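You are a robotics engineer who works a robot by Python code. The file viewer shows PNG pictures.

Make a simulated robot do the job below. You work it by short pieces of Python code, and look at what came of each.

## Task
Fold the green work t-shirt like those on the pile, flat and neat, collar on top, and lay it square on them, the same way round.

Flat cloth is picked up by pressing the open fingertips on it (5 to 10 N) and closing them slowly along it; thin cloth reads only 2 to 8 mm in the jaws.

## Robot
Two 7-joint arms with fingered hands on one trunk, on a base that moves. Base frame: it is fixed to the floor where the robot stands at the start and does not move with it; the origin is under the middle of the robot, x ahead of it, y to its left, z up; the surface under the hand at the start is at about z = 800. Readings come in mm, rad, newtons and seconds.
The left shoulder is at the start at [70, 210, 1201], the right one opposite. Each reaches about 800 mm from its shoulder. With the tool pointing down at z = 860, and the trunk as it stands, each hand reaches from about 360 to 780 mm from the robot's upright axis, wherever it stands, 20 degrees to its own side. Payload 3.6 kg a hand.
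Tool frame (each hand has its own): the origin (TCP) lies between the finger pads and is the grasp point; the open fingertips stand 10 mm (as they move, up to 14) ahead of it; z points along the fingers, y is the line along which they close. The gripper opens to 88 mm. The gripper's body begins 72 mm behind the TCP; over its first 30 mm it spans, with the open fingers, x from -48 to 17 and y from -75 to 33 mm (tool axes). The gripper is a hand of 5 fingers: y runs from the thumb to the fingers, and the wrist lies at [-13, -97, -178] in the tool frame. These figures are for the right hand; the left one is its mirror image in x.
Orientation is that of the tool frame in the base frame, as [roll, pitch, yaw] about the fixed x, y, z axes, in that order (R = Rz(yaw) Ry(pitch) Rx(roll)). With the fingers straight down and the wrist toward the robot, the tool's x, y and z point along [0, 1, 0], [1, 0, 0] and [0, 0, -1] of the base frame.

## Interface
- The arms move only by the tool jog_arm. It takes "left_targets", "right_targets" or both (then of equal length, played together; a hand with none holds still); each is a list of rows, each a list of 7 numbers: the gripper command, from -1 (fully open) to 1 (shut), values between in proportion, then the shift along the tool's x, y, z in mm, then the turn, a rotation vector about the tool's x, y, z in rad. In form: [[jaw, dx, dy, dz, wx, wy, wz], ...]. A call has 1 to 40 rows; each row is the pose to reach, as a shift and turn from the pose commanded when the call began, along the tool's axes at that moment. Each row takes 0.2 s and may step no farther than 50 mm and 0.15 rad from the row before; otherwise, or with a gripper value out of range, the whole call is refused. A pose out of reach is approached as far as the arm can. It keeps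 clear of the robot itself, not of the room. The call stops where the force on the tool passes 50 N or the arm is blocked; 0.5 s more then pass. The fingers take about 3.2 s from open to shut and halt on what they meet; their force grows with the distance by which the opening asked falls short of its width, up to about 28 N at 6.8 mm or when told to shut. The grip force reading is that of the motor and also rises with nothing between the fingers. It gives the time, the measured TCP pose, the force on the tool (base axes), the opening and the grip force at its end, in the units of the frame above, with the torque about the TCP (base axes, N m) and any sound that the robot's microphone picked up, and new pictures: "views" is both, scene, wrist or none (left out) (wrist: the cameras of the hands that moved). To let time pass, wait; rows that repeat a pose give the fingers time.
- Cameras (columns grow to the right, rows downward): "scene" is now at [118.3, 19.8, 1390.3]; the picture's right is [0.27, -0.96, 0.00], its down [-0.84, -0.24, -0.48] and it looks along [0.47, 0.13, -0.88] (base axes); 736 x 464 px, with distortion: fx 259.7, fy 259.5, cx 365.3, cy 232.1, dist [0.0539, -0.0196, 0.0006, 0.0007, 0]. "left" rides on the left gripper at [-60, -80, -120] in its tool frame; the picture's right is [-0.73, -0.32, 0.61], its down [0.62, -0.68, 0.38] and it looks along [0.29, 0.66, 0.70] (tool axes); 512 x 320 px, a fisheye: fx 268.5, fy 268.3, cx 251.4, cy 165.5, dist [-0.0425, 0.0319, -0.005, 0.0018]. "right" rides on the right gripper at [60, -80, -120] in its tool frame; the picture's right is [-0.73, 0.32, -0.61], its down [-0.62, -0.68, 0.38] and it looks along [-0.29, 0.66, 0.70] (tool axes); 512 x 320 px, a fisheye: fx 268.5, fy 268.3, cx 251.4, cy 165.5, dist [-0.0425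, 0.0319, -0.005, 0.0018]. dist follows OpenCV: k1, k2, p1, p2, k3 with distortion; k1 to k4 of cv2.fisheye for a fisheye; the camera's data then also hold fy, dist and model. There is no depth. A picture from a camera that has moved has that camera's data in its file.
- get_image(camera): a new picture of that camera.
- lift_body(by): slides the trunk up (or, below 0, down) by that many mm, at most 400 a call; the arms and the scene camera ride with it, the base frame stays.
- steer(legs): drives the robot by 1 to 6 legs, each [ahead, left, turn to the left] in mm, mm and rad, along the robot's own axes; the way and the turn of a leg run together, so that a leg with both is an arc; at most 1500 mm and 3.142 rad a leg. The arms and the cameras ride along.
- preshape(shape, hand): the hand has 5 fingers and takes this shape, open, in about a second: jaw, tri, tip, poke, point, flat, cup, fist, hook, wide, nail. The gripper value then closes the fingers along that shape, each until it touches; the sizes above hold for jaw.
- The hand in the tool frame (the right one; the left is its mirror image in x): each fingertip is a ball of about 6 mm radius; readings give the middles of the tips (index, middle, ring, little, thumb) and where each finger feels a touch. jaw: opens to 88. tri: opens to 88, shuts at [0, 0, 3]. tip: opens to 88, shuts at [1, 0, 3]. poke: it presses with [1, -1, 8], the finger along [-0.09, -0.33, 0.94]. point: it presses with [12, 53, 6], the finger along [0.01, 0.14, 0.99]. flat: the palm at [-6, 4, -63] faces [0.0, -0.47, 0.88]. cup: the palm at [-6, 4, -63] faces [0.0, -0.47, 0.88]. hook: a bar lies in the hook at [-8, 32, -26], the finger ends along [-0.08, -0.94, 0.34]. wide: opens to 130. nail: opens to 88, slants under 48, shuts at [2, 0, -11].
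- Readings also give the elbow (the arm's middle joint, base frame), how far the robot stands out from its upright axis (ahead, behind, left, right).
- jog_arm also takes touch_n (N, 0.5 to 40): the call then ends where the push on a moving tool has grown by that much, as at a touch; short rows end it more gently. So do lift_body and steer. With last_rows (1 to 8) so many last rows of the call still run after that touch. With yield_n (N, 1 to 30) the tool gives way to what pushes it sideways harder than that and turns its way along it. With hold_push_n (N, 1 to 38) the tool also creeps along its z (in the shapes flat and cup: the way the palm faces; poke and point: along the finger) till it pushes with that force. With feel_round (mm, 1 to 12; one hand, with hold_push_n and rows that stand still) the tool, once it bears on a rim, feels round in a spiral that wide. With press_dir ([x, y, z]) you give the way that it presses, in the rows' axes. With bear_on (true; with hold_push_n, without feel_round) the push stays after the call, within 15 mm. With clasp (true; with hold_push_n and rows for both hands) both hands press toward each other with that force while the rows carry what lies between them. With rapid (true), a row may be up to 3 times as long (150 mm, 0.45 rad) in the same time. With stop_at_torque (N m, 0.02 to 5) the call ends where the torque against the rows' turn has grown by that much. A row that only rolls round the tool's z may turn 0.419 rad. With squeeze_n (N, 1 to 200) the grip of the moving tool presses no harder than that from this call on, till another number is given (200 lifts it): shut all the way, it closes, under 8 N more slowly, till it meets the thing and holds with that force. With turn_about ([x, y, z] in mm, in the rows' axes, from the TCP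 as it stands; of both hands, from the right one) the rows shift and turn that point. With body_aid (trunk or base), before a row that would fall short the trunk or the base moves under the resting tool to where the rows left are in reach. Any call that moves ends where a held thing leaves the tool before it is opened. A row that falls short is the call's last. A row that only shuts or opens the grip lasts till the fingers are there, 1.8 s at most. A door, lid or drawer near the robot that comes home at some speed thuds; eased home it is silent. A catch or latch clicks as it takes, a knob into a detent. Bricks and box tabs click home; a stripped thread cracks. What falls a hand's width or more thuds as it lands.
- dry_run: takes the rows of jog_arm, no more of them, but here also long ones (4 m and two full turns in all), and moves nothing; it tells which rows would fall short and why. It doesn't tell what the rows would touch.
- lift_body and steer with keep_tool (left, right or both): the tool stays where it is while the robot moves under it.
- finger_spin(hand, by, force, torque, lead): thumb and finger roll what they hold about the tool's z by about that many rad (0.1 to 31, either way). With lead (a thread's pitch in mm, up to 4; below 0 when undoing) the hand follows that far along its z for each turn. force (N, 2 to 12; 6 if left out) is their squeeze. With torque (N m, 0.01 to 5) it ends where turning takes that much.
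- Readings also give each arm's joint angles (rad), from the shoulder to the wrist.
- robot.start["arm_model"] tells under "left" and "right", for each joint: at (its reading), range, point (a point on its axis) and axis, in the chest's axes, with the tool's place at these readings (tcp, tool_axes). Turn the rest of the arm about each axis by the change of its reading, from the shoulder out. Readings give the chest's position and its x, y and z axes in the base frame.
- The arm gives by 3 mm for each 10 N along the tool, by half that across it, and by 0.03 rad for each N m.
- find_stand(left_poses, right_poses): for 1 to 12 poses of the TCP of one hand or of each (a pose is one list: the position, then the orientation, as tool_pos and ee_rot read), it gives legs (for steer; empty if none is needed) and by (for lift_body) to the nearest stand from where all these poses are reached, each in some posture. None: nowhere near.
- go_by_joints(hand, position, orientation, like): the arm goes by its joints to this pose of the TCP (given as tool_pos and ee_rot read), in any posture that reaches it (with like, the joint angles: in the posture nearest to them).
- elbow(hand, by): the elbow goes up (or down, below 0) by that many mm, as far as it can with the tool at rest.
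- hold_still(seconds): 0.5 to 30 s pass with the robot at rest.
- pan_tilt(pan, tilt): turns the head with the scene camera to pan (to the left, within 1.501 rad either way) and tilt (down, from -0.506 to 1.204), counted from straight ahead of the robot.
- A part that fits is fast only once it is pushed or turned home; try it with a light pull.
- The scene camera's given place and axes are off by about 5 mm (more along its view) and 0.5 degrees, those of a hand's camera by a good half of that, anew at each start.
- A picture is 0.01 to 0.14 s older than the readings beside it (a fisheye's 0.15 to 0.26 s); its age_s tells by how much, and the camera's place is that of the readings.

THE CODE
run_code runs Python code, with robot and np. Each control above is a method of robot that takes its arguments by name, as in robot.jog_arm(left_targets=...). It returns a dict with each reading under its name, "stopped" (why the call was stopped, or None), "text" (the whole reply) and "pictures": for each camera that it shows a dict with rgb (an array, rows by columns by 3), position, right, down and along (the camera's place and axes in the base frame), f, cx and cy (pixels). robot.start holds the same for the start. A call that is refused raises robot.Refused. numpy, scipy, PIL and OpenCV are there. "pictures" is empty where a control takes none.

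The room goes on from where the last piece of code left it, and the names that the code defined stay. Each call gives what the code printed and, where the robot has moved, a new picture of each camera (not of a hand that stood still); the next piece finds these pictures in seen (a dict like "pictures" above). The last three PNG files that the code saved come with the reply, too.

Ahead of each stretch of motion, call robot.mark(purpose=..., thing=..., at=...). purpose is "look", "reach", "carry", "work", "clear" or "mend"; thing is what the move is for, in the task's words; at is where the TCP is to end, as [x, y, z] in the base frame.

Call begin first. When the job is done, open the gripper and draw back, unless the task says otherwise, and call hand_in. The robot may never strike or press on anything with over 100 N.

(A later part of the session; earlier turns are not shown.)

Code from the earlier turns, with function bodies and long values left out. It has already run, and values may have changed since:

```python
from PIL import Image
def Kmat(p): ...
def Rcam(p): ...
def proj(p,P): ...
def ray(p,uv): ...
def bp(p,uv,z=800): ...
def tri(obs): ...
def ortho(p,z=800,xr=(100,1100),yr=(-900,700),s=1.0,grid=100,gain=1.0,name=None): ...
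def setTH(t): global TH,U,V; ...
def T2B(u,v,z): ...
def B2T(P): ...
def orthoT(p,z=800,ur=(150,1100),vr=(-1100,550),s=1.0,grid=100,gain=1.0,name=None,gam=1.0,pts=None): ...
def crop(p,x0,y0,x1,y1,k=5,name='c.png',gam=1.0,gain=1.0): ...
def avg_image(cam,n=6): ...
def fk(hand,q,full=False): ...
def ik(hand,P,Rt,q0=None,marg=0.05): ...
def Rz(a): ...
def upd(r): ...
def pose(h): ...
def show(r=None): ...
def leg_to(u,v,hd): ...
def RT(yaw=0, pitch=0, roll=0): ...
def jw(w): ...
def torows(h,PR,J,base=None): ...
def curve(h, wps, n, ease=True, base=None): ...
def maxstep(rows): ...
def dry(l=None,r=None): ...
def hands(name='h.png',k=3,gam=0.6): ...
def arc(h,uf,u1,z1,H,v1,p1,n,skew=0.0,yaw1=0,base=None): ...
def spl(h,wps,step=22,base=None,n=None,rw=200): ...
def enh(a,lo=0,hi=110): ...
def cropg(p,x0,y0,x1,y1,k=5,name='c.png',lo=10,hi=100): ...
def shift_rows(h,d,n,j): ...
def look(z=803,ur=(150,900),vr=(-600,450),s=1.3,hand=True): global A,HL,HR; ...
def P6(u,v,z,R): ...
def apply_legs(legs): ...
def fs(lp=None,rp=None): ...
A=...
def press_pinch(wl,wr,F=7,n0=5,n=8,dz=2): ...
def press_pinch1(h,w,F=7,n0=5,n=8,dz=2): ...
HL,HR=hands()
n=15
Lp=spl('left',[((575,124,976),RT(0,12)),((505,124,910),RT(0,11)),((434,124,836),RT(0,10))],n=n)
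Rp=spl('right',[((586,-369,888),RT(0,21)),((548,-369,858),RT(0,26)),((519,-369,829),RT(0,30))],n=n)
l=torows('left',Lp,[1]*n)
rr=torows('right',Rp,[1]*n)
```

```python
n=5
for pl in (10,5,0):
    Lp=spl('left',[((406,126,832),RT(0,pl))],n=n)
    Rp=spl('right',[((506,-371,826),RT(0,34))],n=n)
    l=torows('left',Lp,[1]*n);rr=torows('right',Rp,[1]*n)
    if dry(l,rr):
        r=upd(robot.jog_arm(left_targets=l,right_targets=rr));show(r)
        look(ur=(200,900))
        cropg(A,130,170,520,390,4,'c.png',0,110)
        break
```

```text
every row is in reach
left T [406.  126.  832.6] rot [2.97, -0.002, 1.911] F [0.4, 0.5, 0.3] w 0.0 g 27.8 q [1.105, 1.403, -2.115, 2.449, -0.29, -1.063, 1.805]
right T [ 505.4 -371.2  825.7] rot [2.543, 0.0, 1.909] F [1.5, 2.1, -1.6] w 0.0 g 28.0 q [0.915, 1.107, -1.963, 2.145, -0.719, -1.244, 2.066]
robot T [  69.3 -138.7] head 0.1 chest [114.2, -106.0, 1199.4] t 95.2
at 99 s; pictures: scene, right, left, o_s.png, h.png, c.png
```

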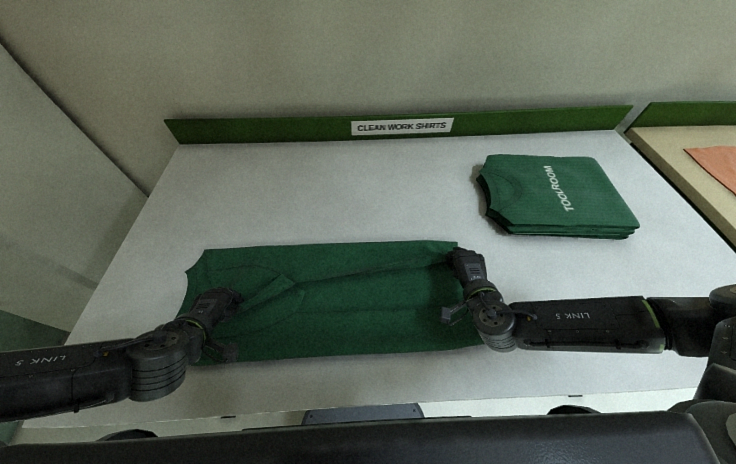

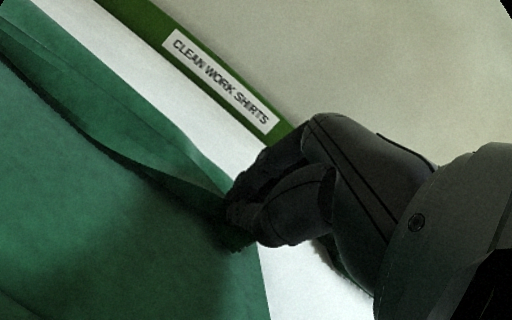

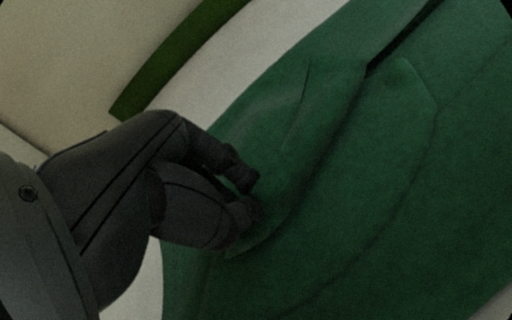

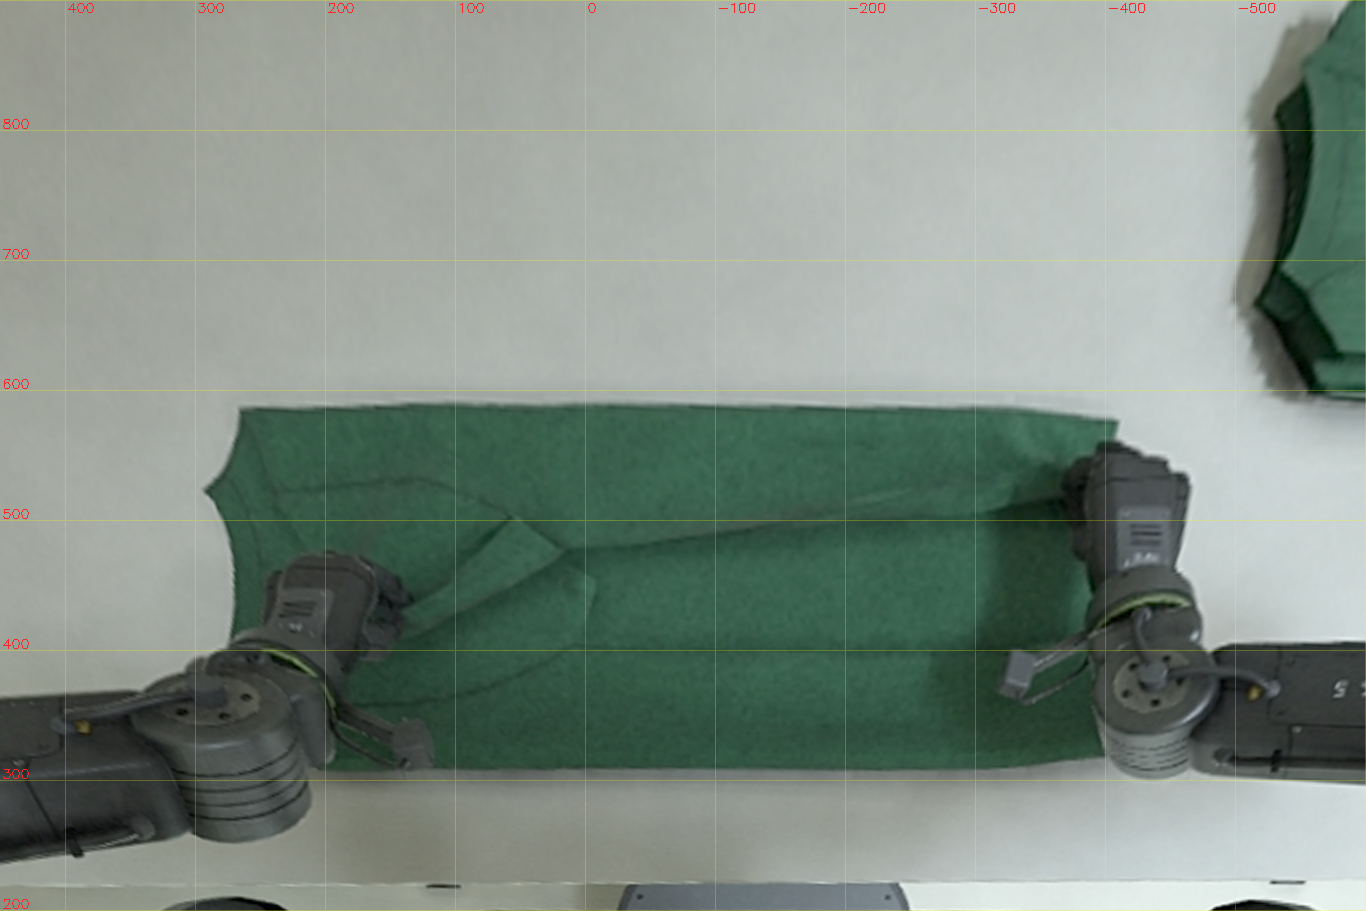

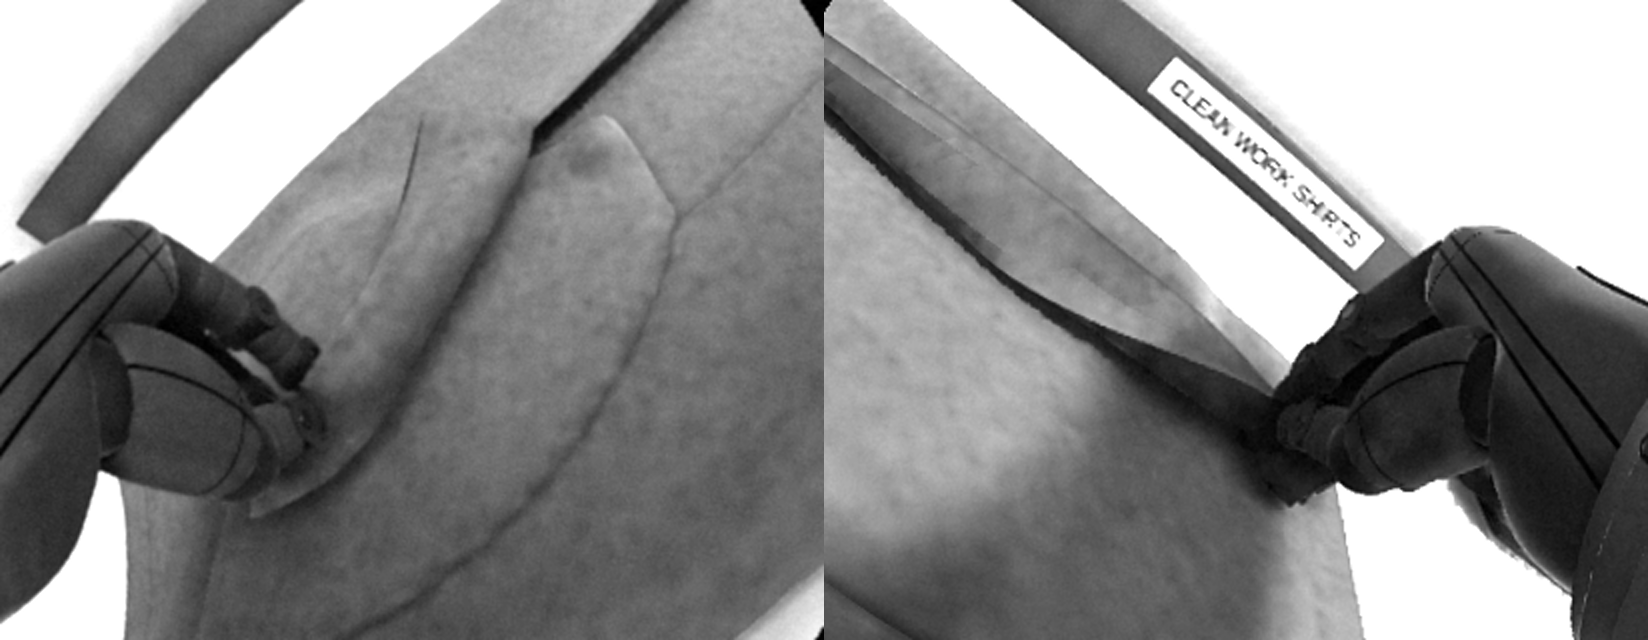

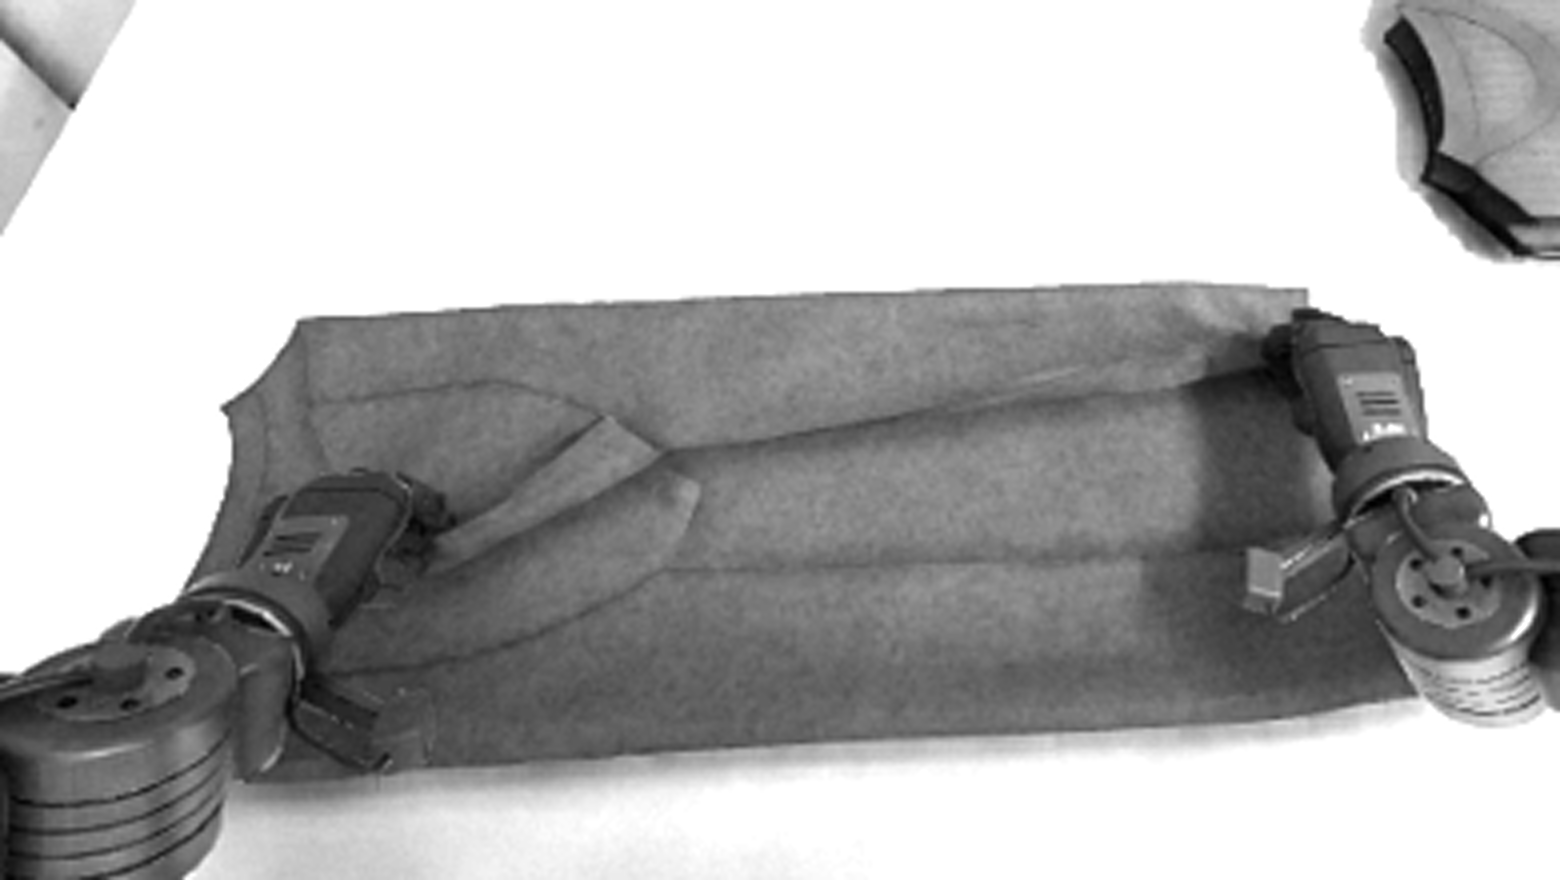

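```python
n=10
Lp=spl('left',[((407,126,837),RT(0,6)),((412,126,846),RT(0,2)),((425,120,890),RT(0,0))],n=n)
Rp=spl('right',[((506,-371,834),RT(0,26)),((507,-371,846),RT(0,14)),((510,-375,890),RT(0,0))],n=n)
J=[jw(w) for w in (6,12,18,24,30,36,42,48,50,50)]
l=torows('left',Lp,J);rr=torows('right',Rp,J)
print(maxstep(l),maxstep(rr))
print([B2T(p)[2].round() for p,R in Lp],[B2T(p)[2].round() for p,R in Rp])
if dry(l,rr):
    robot.mark(purpose='clear',thing='far side of the green t-shirt',at=T2B(425,120,890).tolist())
    r=upd(robot.jog_arm(left_targets=[[jw(12),0,0,0,0,0,0]]+l[2:3]*0+[ [max(-1,min(x[0],jw(14)))]+x[1:] for x in l],right_targets=[[jw(12),0,0,0,0,0,0]]+[[max(-1,min(x[0],jw(14)))]+x[1:] for x in rr]));show(r)
    look(ur=(200,900))
    cropg(A,130,170,520,390,4,'c.png',0,110)
```

```text
(np.float64(8.3), np.float64(0.039)) (np.float64(11.8), np.float64(0.071))
[np.float64(834.0), np.float64(836.0), np.float64(840.0), np.float64(847.0), np.float64(853.0), np.float64(861.0), np.float64(869.0), np.float64(877.0), np.float64(884.0), np.float64(890.0)] [np.float64(828.0), np.float64(831.0), np.float64(835.0), np.float64(838.0), np.float64(842.0), np.float64(848.0), np.float64(857.0), np.float64(868.0), np.float64(880.0), np.float64(890.0)]
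left hand would fall short: row 9, 10 (row 9: joint 4 at its end (1 is at the shoulder); short by 5.0 mm and 0.0 rad; the last pose is in reach with the trunk moved by 50.0 mm; with body_aid the robot looks for a place from which the rows are in reach)
at 101 s; pictures: scene
```

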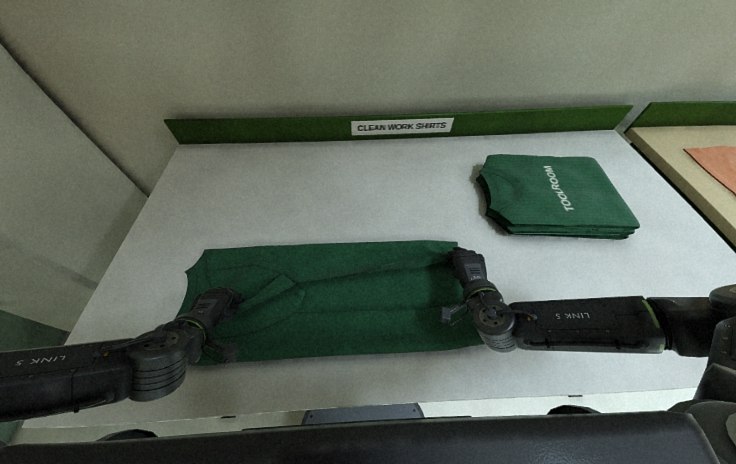

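```python
ph=lambda h,L:[(T2B(*p),R) for p,R in L]
Lp=ph('l',[((406,126,833),RT(0,10)),((406,126,833),RT(0,9)),((407,126,835),RT(0,8)),((408,126,837),RT(0,6)),((409,126,840),RT(0,4)),((412,126,847),RT(0,2)),((418,124,860),RT(0,0)),((430,120,876),RT(0,0)),((445,115,890),RT(0,0))])
Rp=ph('r',[((505,-371,826),RT(0,34)),((505,-371,828),RT(0,32)),((505,-371,831),RT(0,28)),((505,-371,834),RT(0,24)),((506,-371,838),RT(0,19)),((507,-371,846),RT(0,14)),((508,-372,860),RT(0,9)),((509,-374,876),RT(0,4)),((510,-375,890),RT(0,0))])
J=[jw(w) for w in (6,12,18,24,30,36,42,48,50)]
l=torows('left',Lp,J);rr=torows('right',Rp,J)
if dry(l,rr):
    robot.mark(purpose='clear',thing='far side of the green t-shirt',at=T2B(445,115,890).tolist())
    r=upd(robot.jog_arm(left_targets=l,right_targets=rr));show(r)
    look(ur=(200,900))
    cropg(A,130,170,520,390,4,'c.png',0,110)
```

```text
every row is in reach
left T [445.4 115.  889.4] rot [-3.138, 0.004, 1.913] F [-0.3, 0.9, 0.0] w 51.2 g 0.0 q [1.356, 1.391, -1.939, 2.475, 0.396, -1.082, 1.449]
right T [ 510.  -375.   890.1] rot [-3.142, -0.004, 1.908] F [-0.5, 0.1, -0.4] w 48.5 g 0.0 q [1.393, 1.21, -1.874, 2.279, 0.529, -1.066, 1.419]
robot T [  69.3 -138.7] head 0.1 chest [114.5, -106.0, 1198.7] t 106.7
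at 107 s; pictures: scene, right, left, o_s.png, h.png, c.png
```

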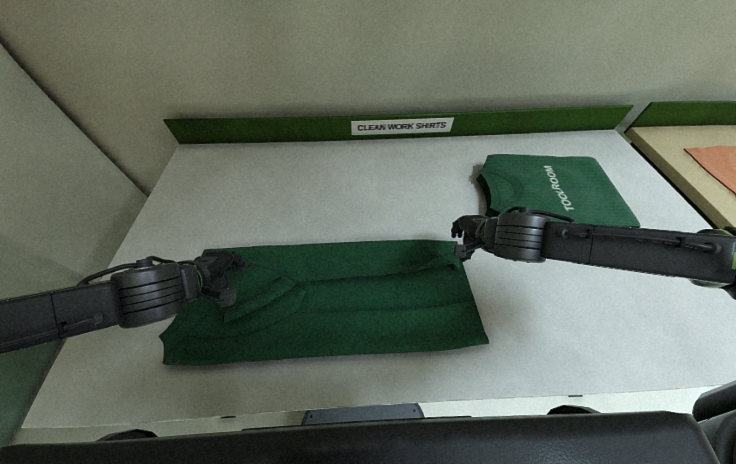

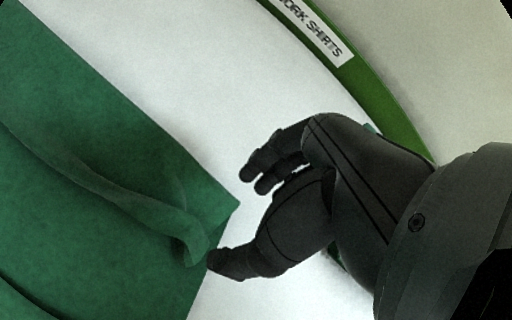

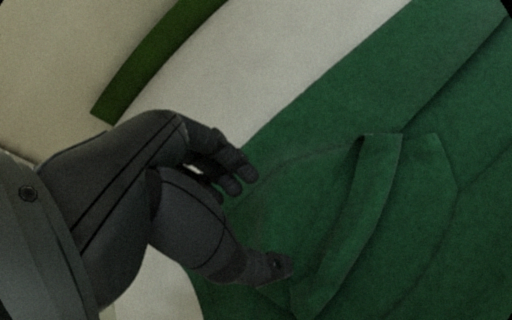

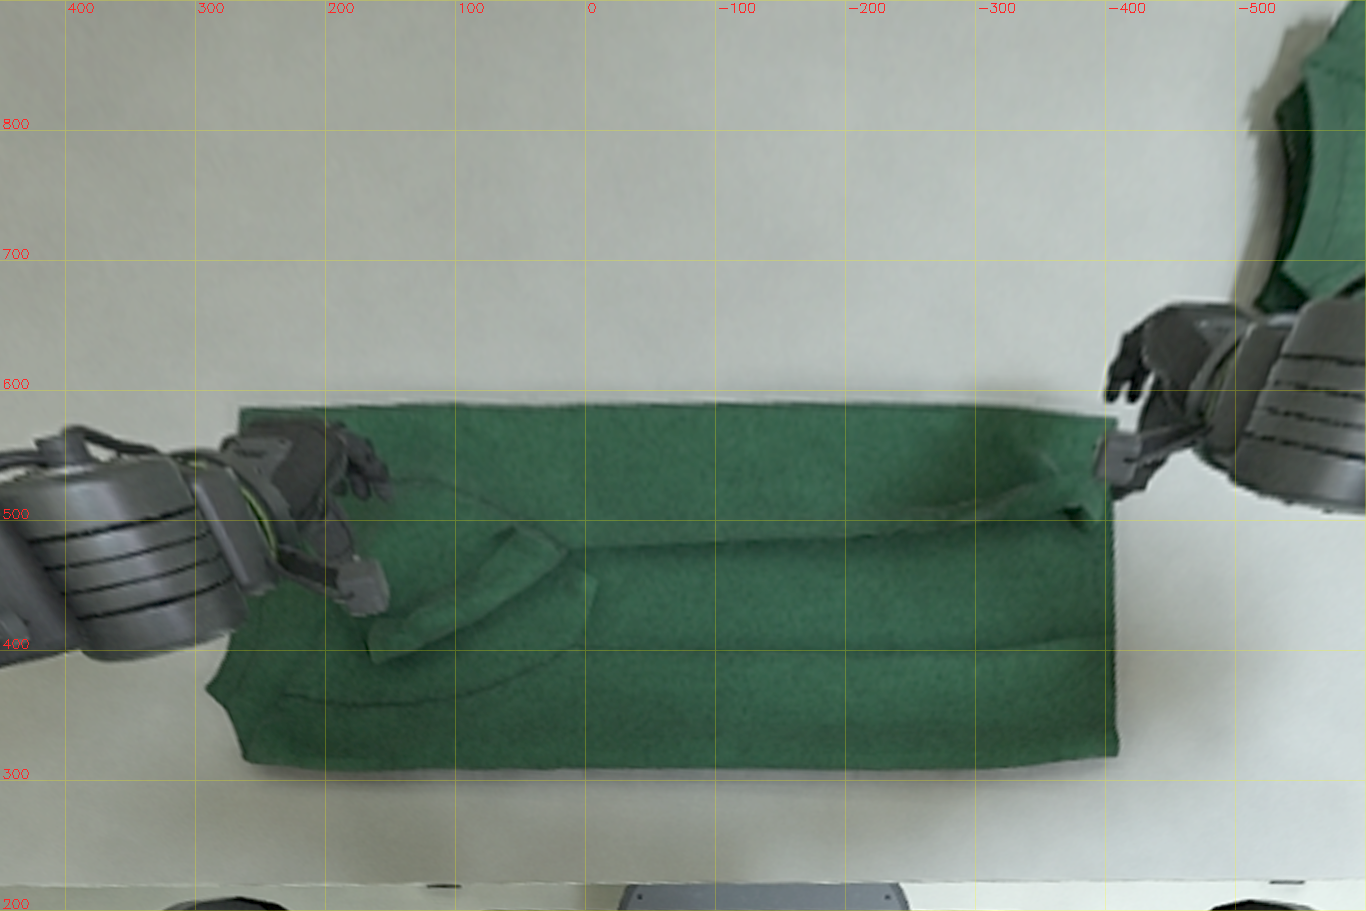

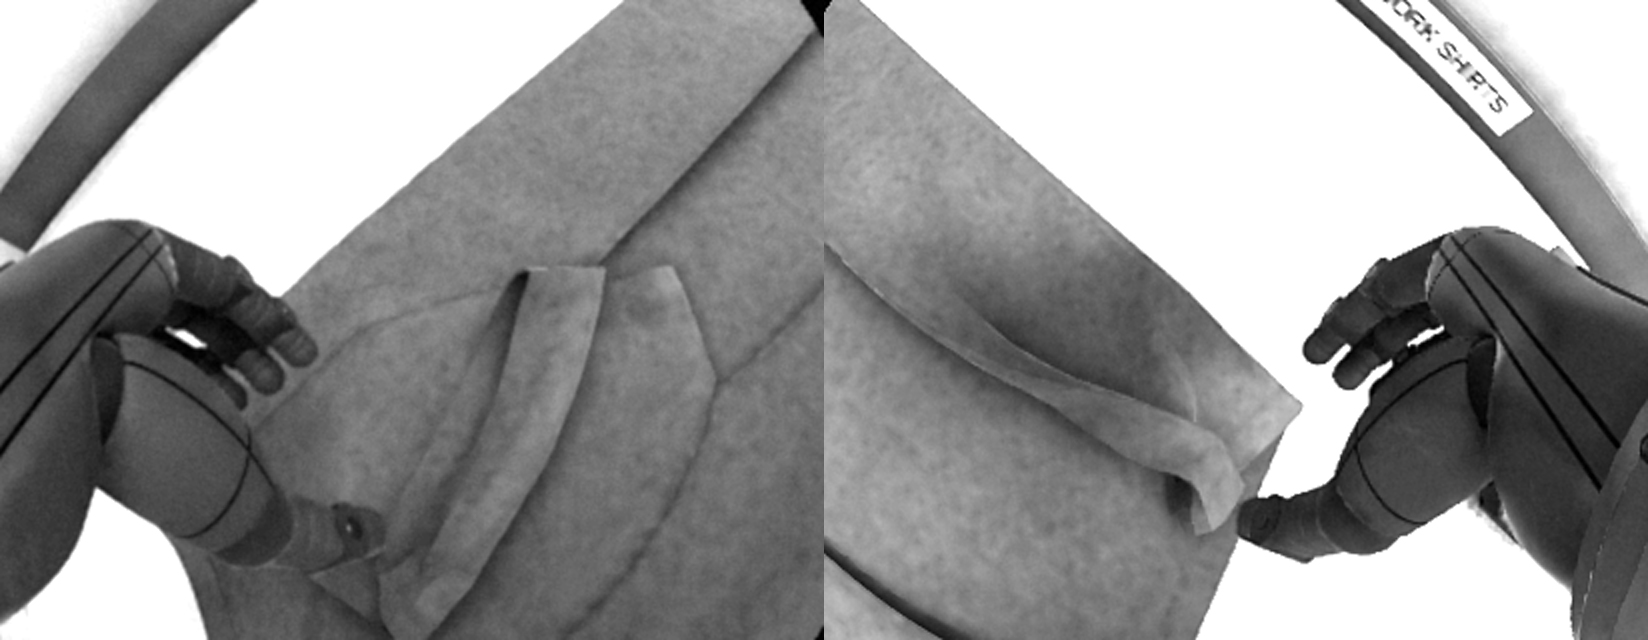

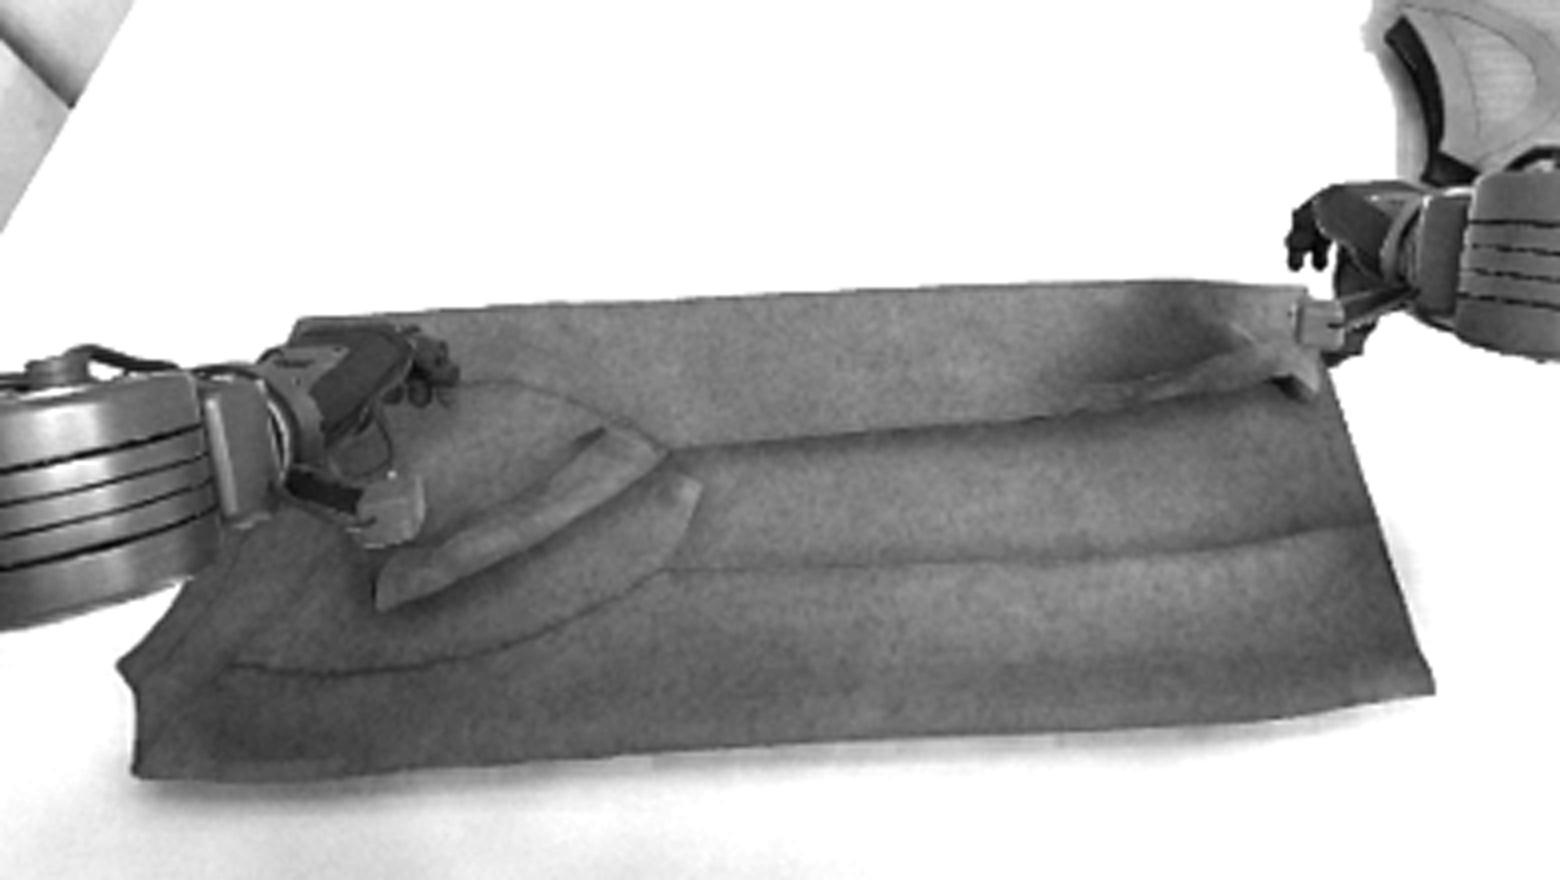

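```python
for nm,obs in (('cuff corner',[(HL,[363.2,134.3]),(A,[281.6,275.9])]),('armpit',[(HL,[402.2,133.8]),(A,[296.6,282.6])]),('near cuff corner',[(HL,[436,133]),(A,[305,291])]),('near armpit',[(HL,[459,190]),(A,[296.5,312.3])]),
   ('hem fold corner',[(HR,[239,203]),(A,[456,241.3])]),('curl tip',[(HR,[187.5,267]),(A,[457.5,269.5])])):
    X,e=tri(obs);print(nm,B2T(X).round(1),e)
a=orthoT(HL,z=820,ur=(330,600),vr=(-50,220),s=2.6,grid=50,gam=0.6,gain=1.3)
b=orthoT(HR,z=820,ur=(400,670),vr=(-470,-200),s=2.6,grid=50,gam=0.7,gain=1.2)
Image.fromarray(np.hstack([a,b])).save('o_h.png')
a=orthoT(A,z=820,ur=(330,600),vr=(-50,220),s=2.6,grid=50,gam=0.6,gain=1.5)
b=orthoT(A,z=820,ur=(400,670),vr=(-470,-200),s=2.6,grid=50,gam=0.6,gain=1.5)
Image.fromarray(np.hstack([a,b])).save('o_s.png')
```

```text
cuff corner [471.6  36.6 848.8] [array([-1.8, -1.3]), array([0.2, 0.7])]
armpit [466.4   8.4 820.4] [array([-1.4, -1.5]), array([0.1, 0.7])]
near cuff corner [446.2 -12.8 819. ] [array([-0.2, -0.2]), array([-0. ,  0.1])]
near armpit [401.1   3.  812. ] [array([0.6, 1.6]), array([ 0.2, -0.6])]
hem fold corner [ 615.1 -433.6  743.9] [array([0.2, 0.1]), array([-0.1,  0. ])]
curl tip [ 484.6 -382.9  819.4] [array([-0.2, -0.2]), array([0.1, 0. ])]
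at 107 s; pictures: o_h.png, o_s.png
```

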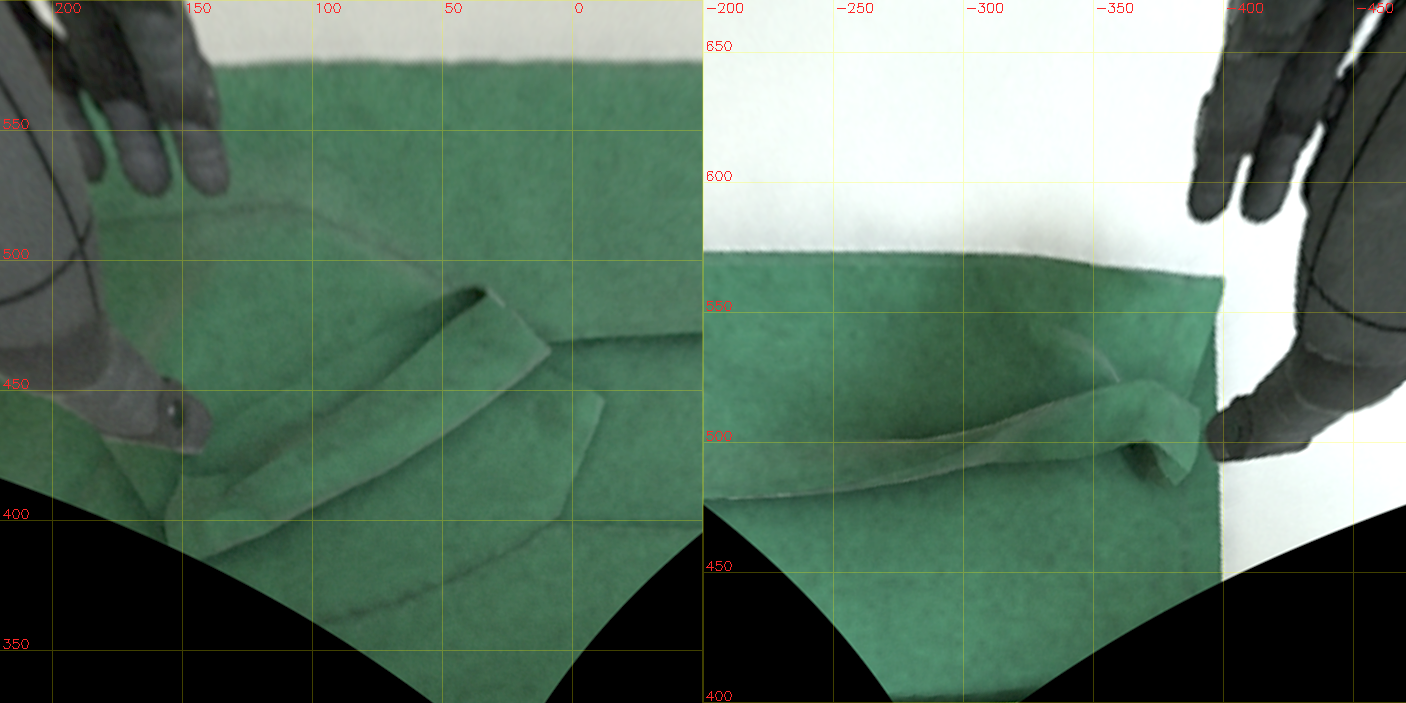

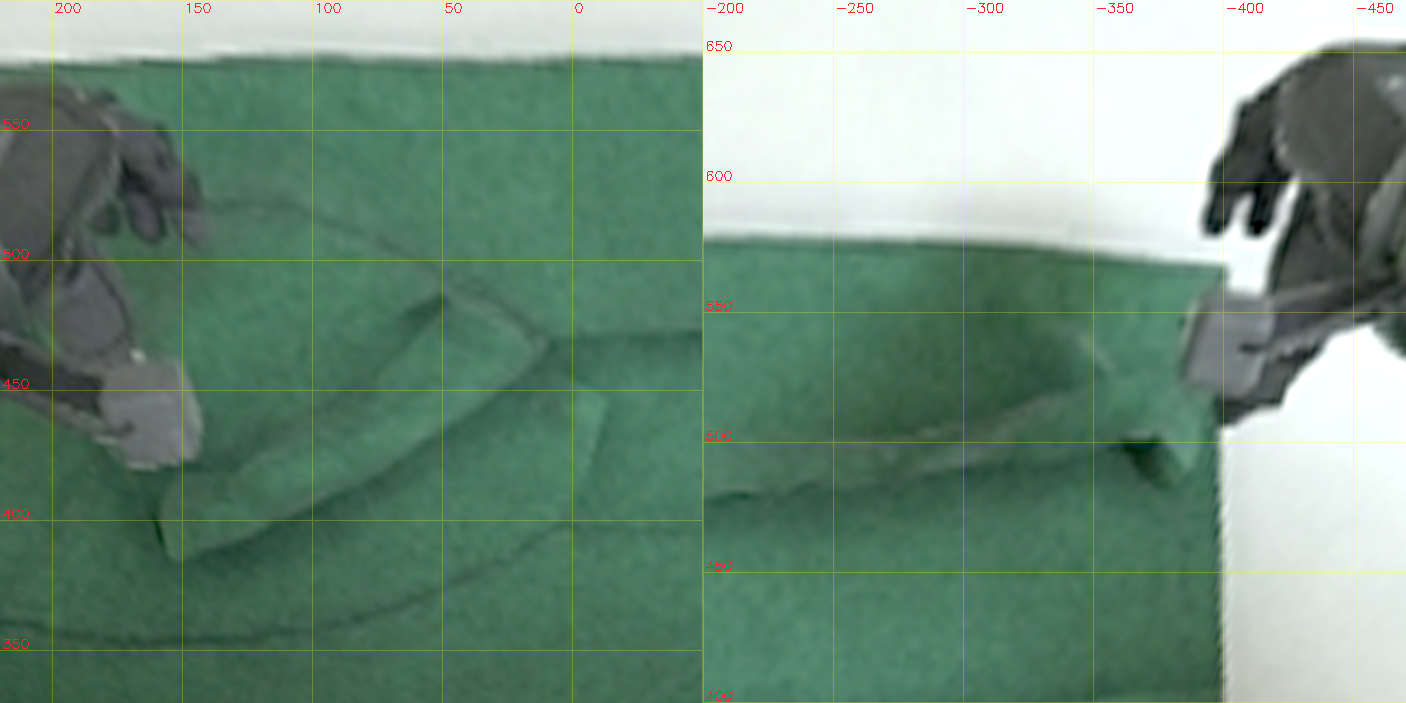

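```python
n=14
for yw in (29,18,8):
    Lp=spl('left',[((466,92,868),RT(yw,-18)),((458,84,844),RT(yw,-20)),((420,61,843),RT(yw,-22)),((378,38,843),RT(yw,-26)),((385,20,885),RT(yw,-24))],n=n)
    Rp=spl('right',[((512,-345,862),RT(0,-16)),((505,-338,838),RT(0,-20)),((475,-338,836),RT(0,-20)),((442,-338,836),RT(0,-20)),((445,-345,880),RT(10,-16))],n=n)
    l=torows('left',Lp,[jw(50)]*n);rr=torows('right',Rp,[jw(50)]*n)
    print(maxstep(l),maxstep(rr))
    if dry(l,rr):break
else: print('none')
print(yw)
for (p,R) in Lp: print(B2T(p+R@np.array([9,31,3.5])).round(),end=' ')
print()
for (p,R) in Rp: print(B2T(p+R@np.array([-9,31,3.5])).round(),end=' ')
```

```text
(np.float64(26.6), np.float64(0.118)) (np.float64(19.3), np.float64(0.071))
every row is in reach
29
[482. 123. 884.] [487. 122. 882.] [491. 121. 878.] [492. 119. 872.] [490. 116. 865.] [487. 114. 855.] [479. 107. 831.] [462.  95. 829.] [439.  82. 828.] [415.  70. 827.] [398.  60. 826.] [395.  52. 833.] [398.  46. 851.] [404.  41. 869.] 
[ 543. -378.  883.] [ 544. -370.  876.] [ 544. -363.  868.] [ 542. -357.  857.] [ 540. -352.  843.] [ 534. -348.  825.] [ 522. -346.  823.] [ 504. -347.  822.] [ 485. -346.  822.] [ 471. -347.  822.] [ 470. -348.  826.] [ 471. -348.  839.] [ 472. -349.  854.] [ 475. -349.  868.]
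at 107 s; pictures: scene
```

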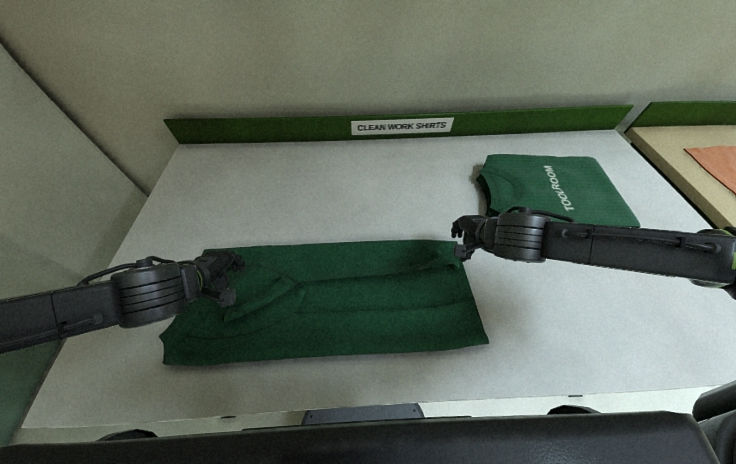

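```python
robot.mark(purpose='work',thing='turn out the far cuff and hem corner of the green t-shirt',at=T2B(385,20,885).tolist())
r=upd(robot.jog_arm(left_targets=l,right_targets=rr));show(r)
look(ur=(200,900))
cropg(A,130,170,520,390,4,'c.png',0,110);
```

```text
left T [385.1  20.2 885.6] rot [-2.726, 0.003, 2.42] F [-0.9, 1.3, -1.1] w 51.2 g 0.1 q [1.67, 0.876, -2.175, 2.471, 0.981, -1.333, 2.22]
right T [ 444.8 -345.6  880.1] rot [-2.857, 0.003, 2.085] F [-0.3, -0.7, 0.3] w 48.5 g 0.1 q [1.45, 1.154, -1.916, 2.337, 0.855, -1.133, 1.197]
robot T [  69.3 -138.7] head 0.1 chest [115.1, -106.1, 1198.7] t 110.1
at 110 s; pictures: scene, right, left, o_s.png, h.png, c.png
```

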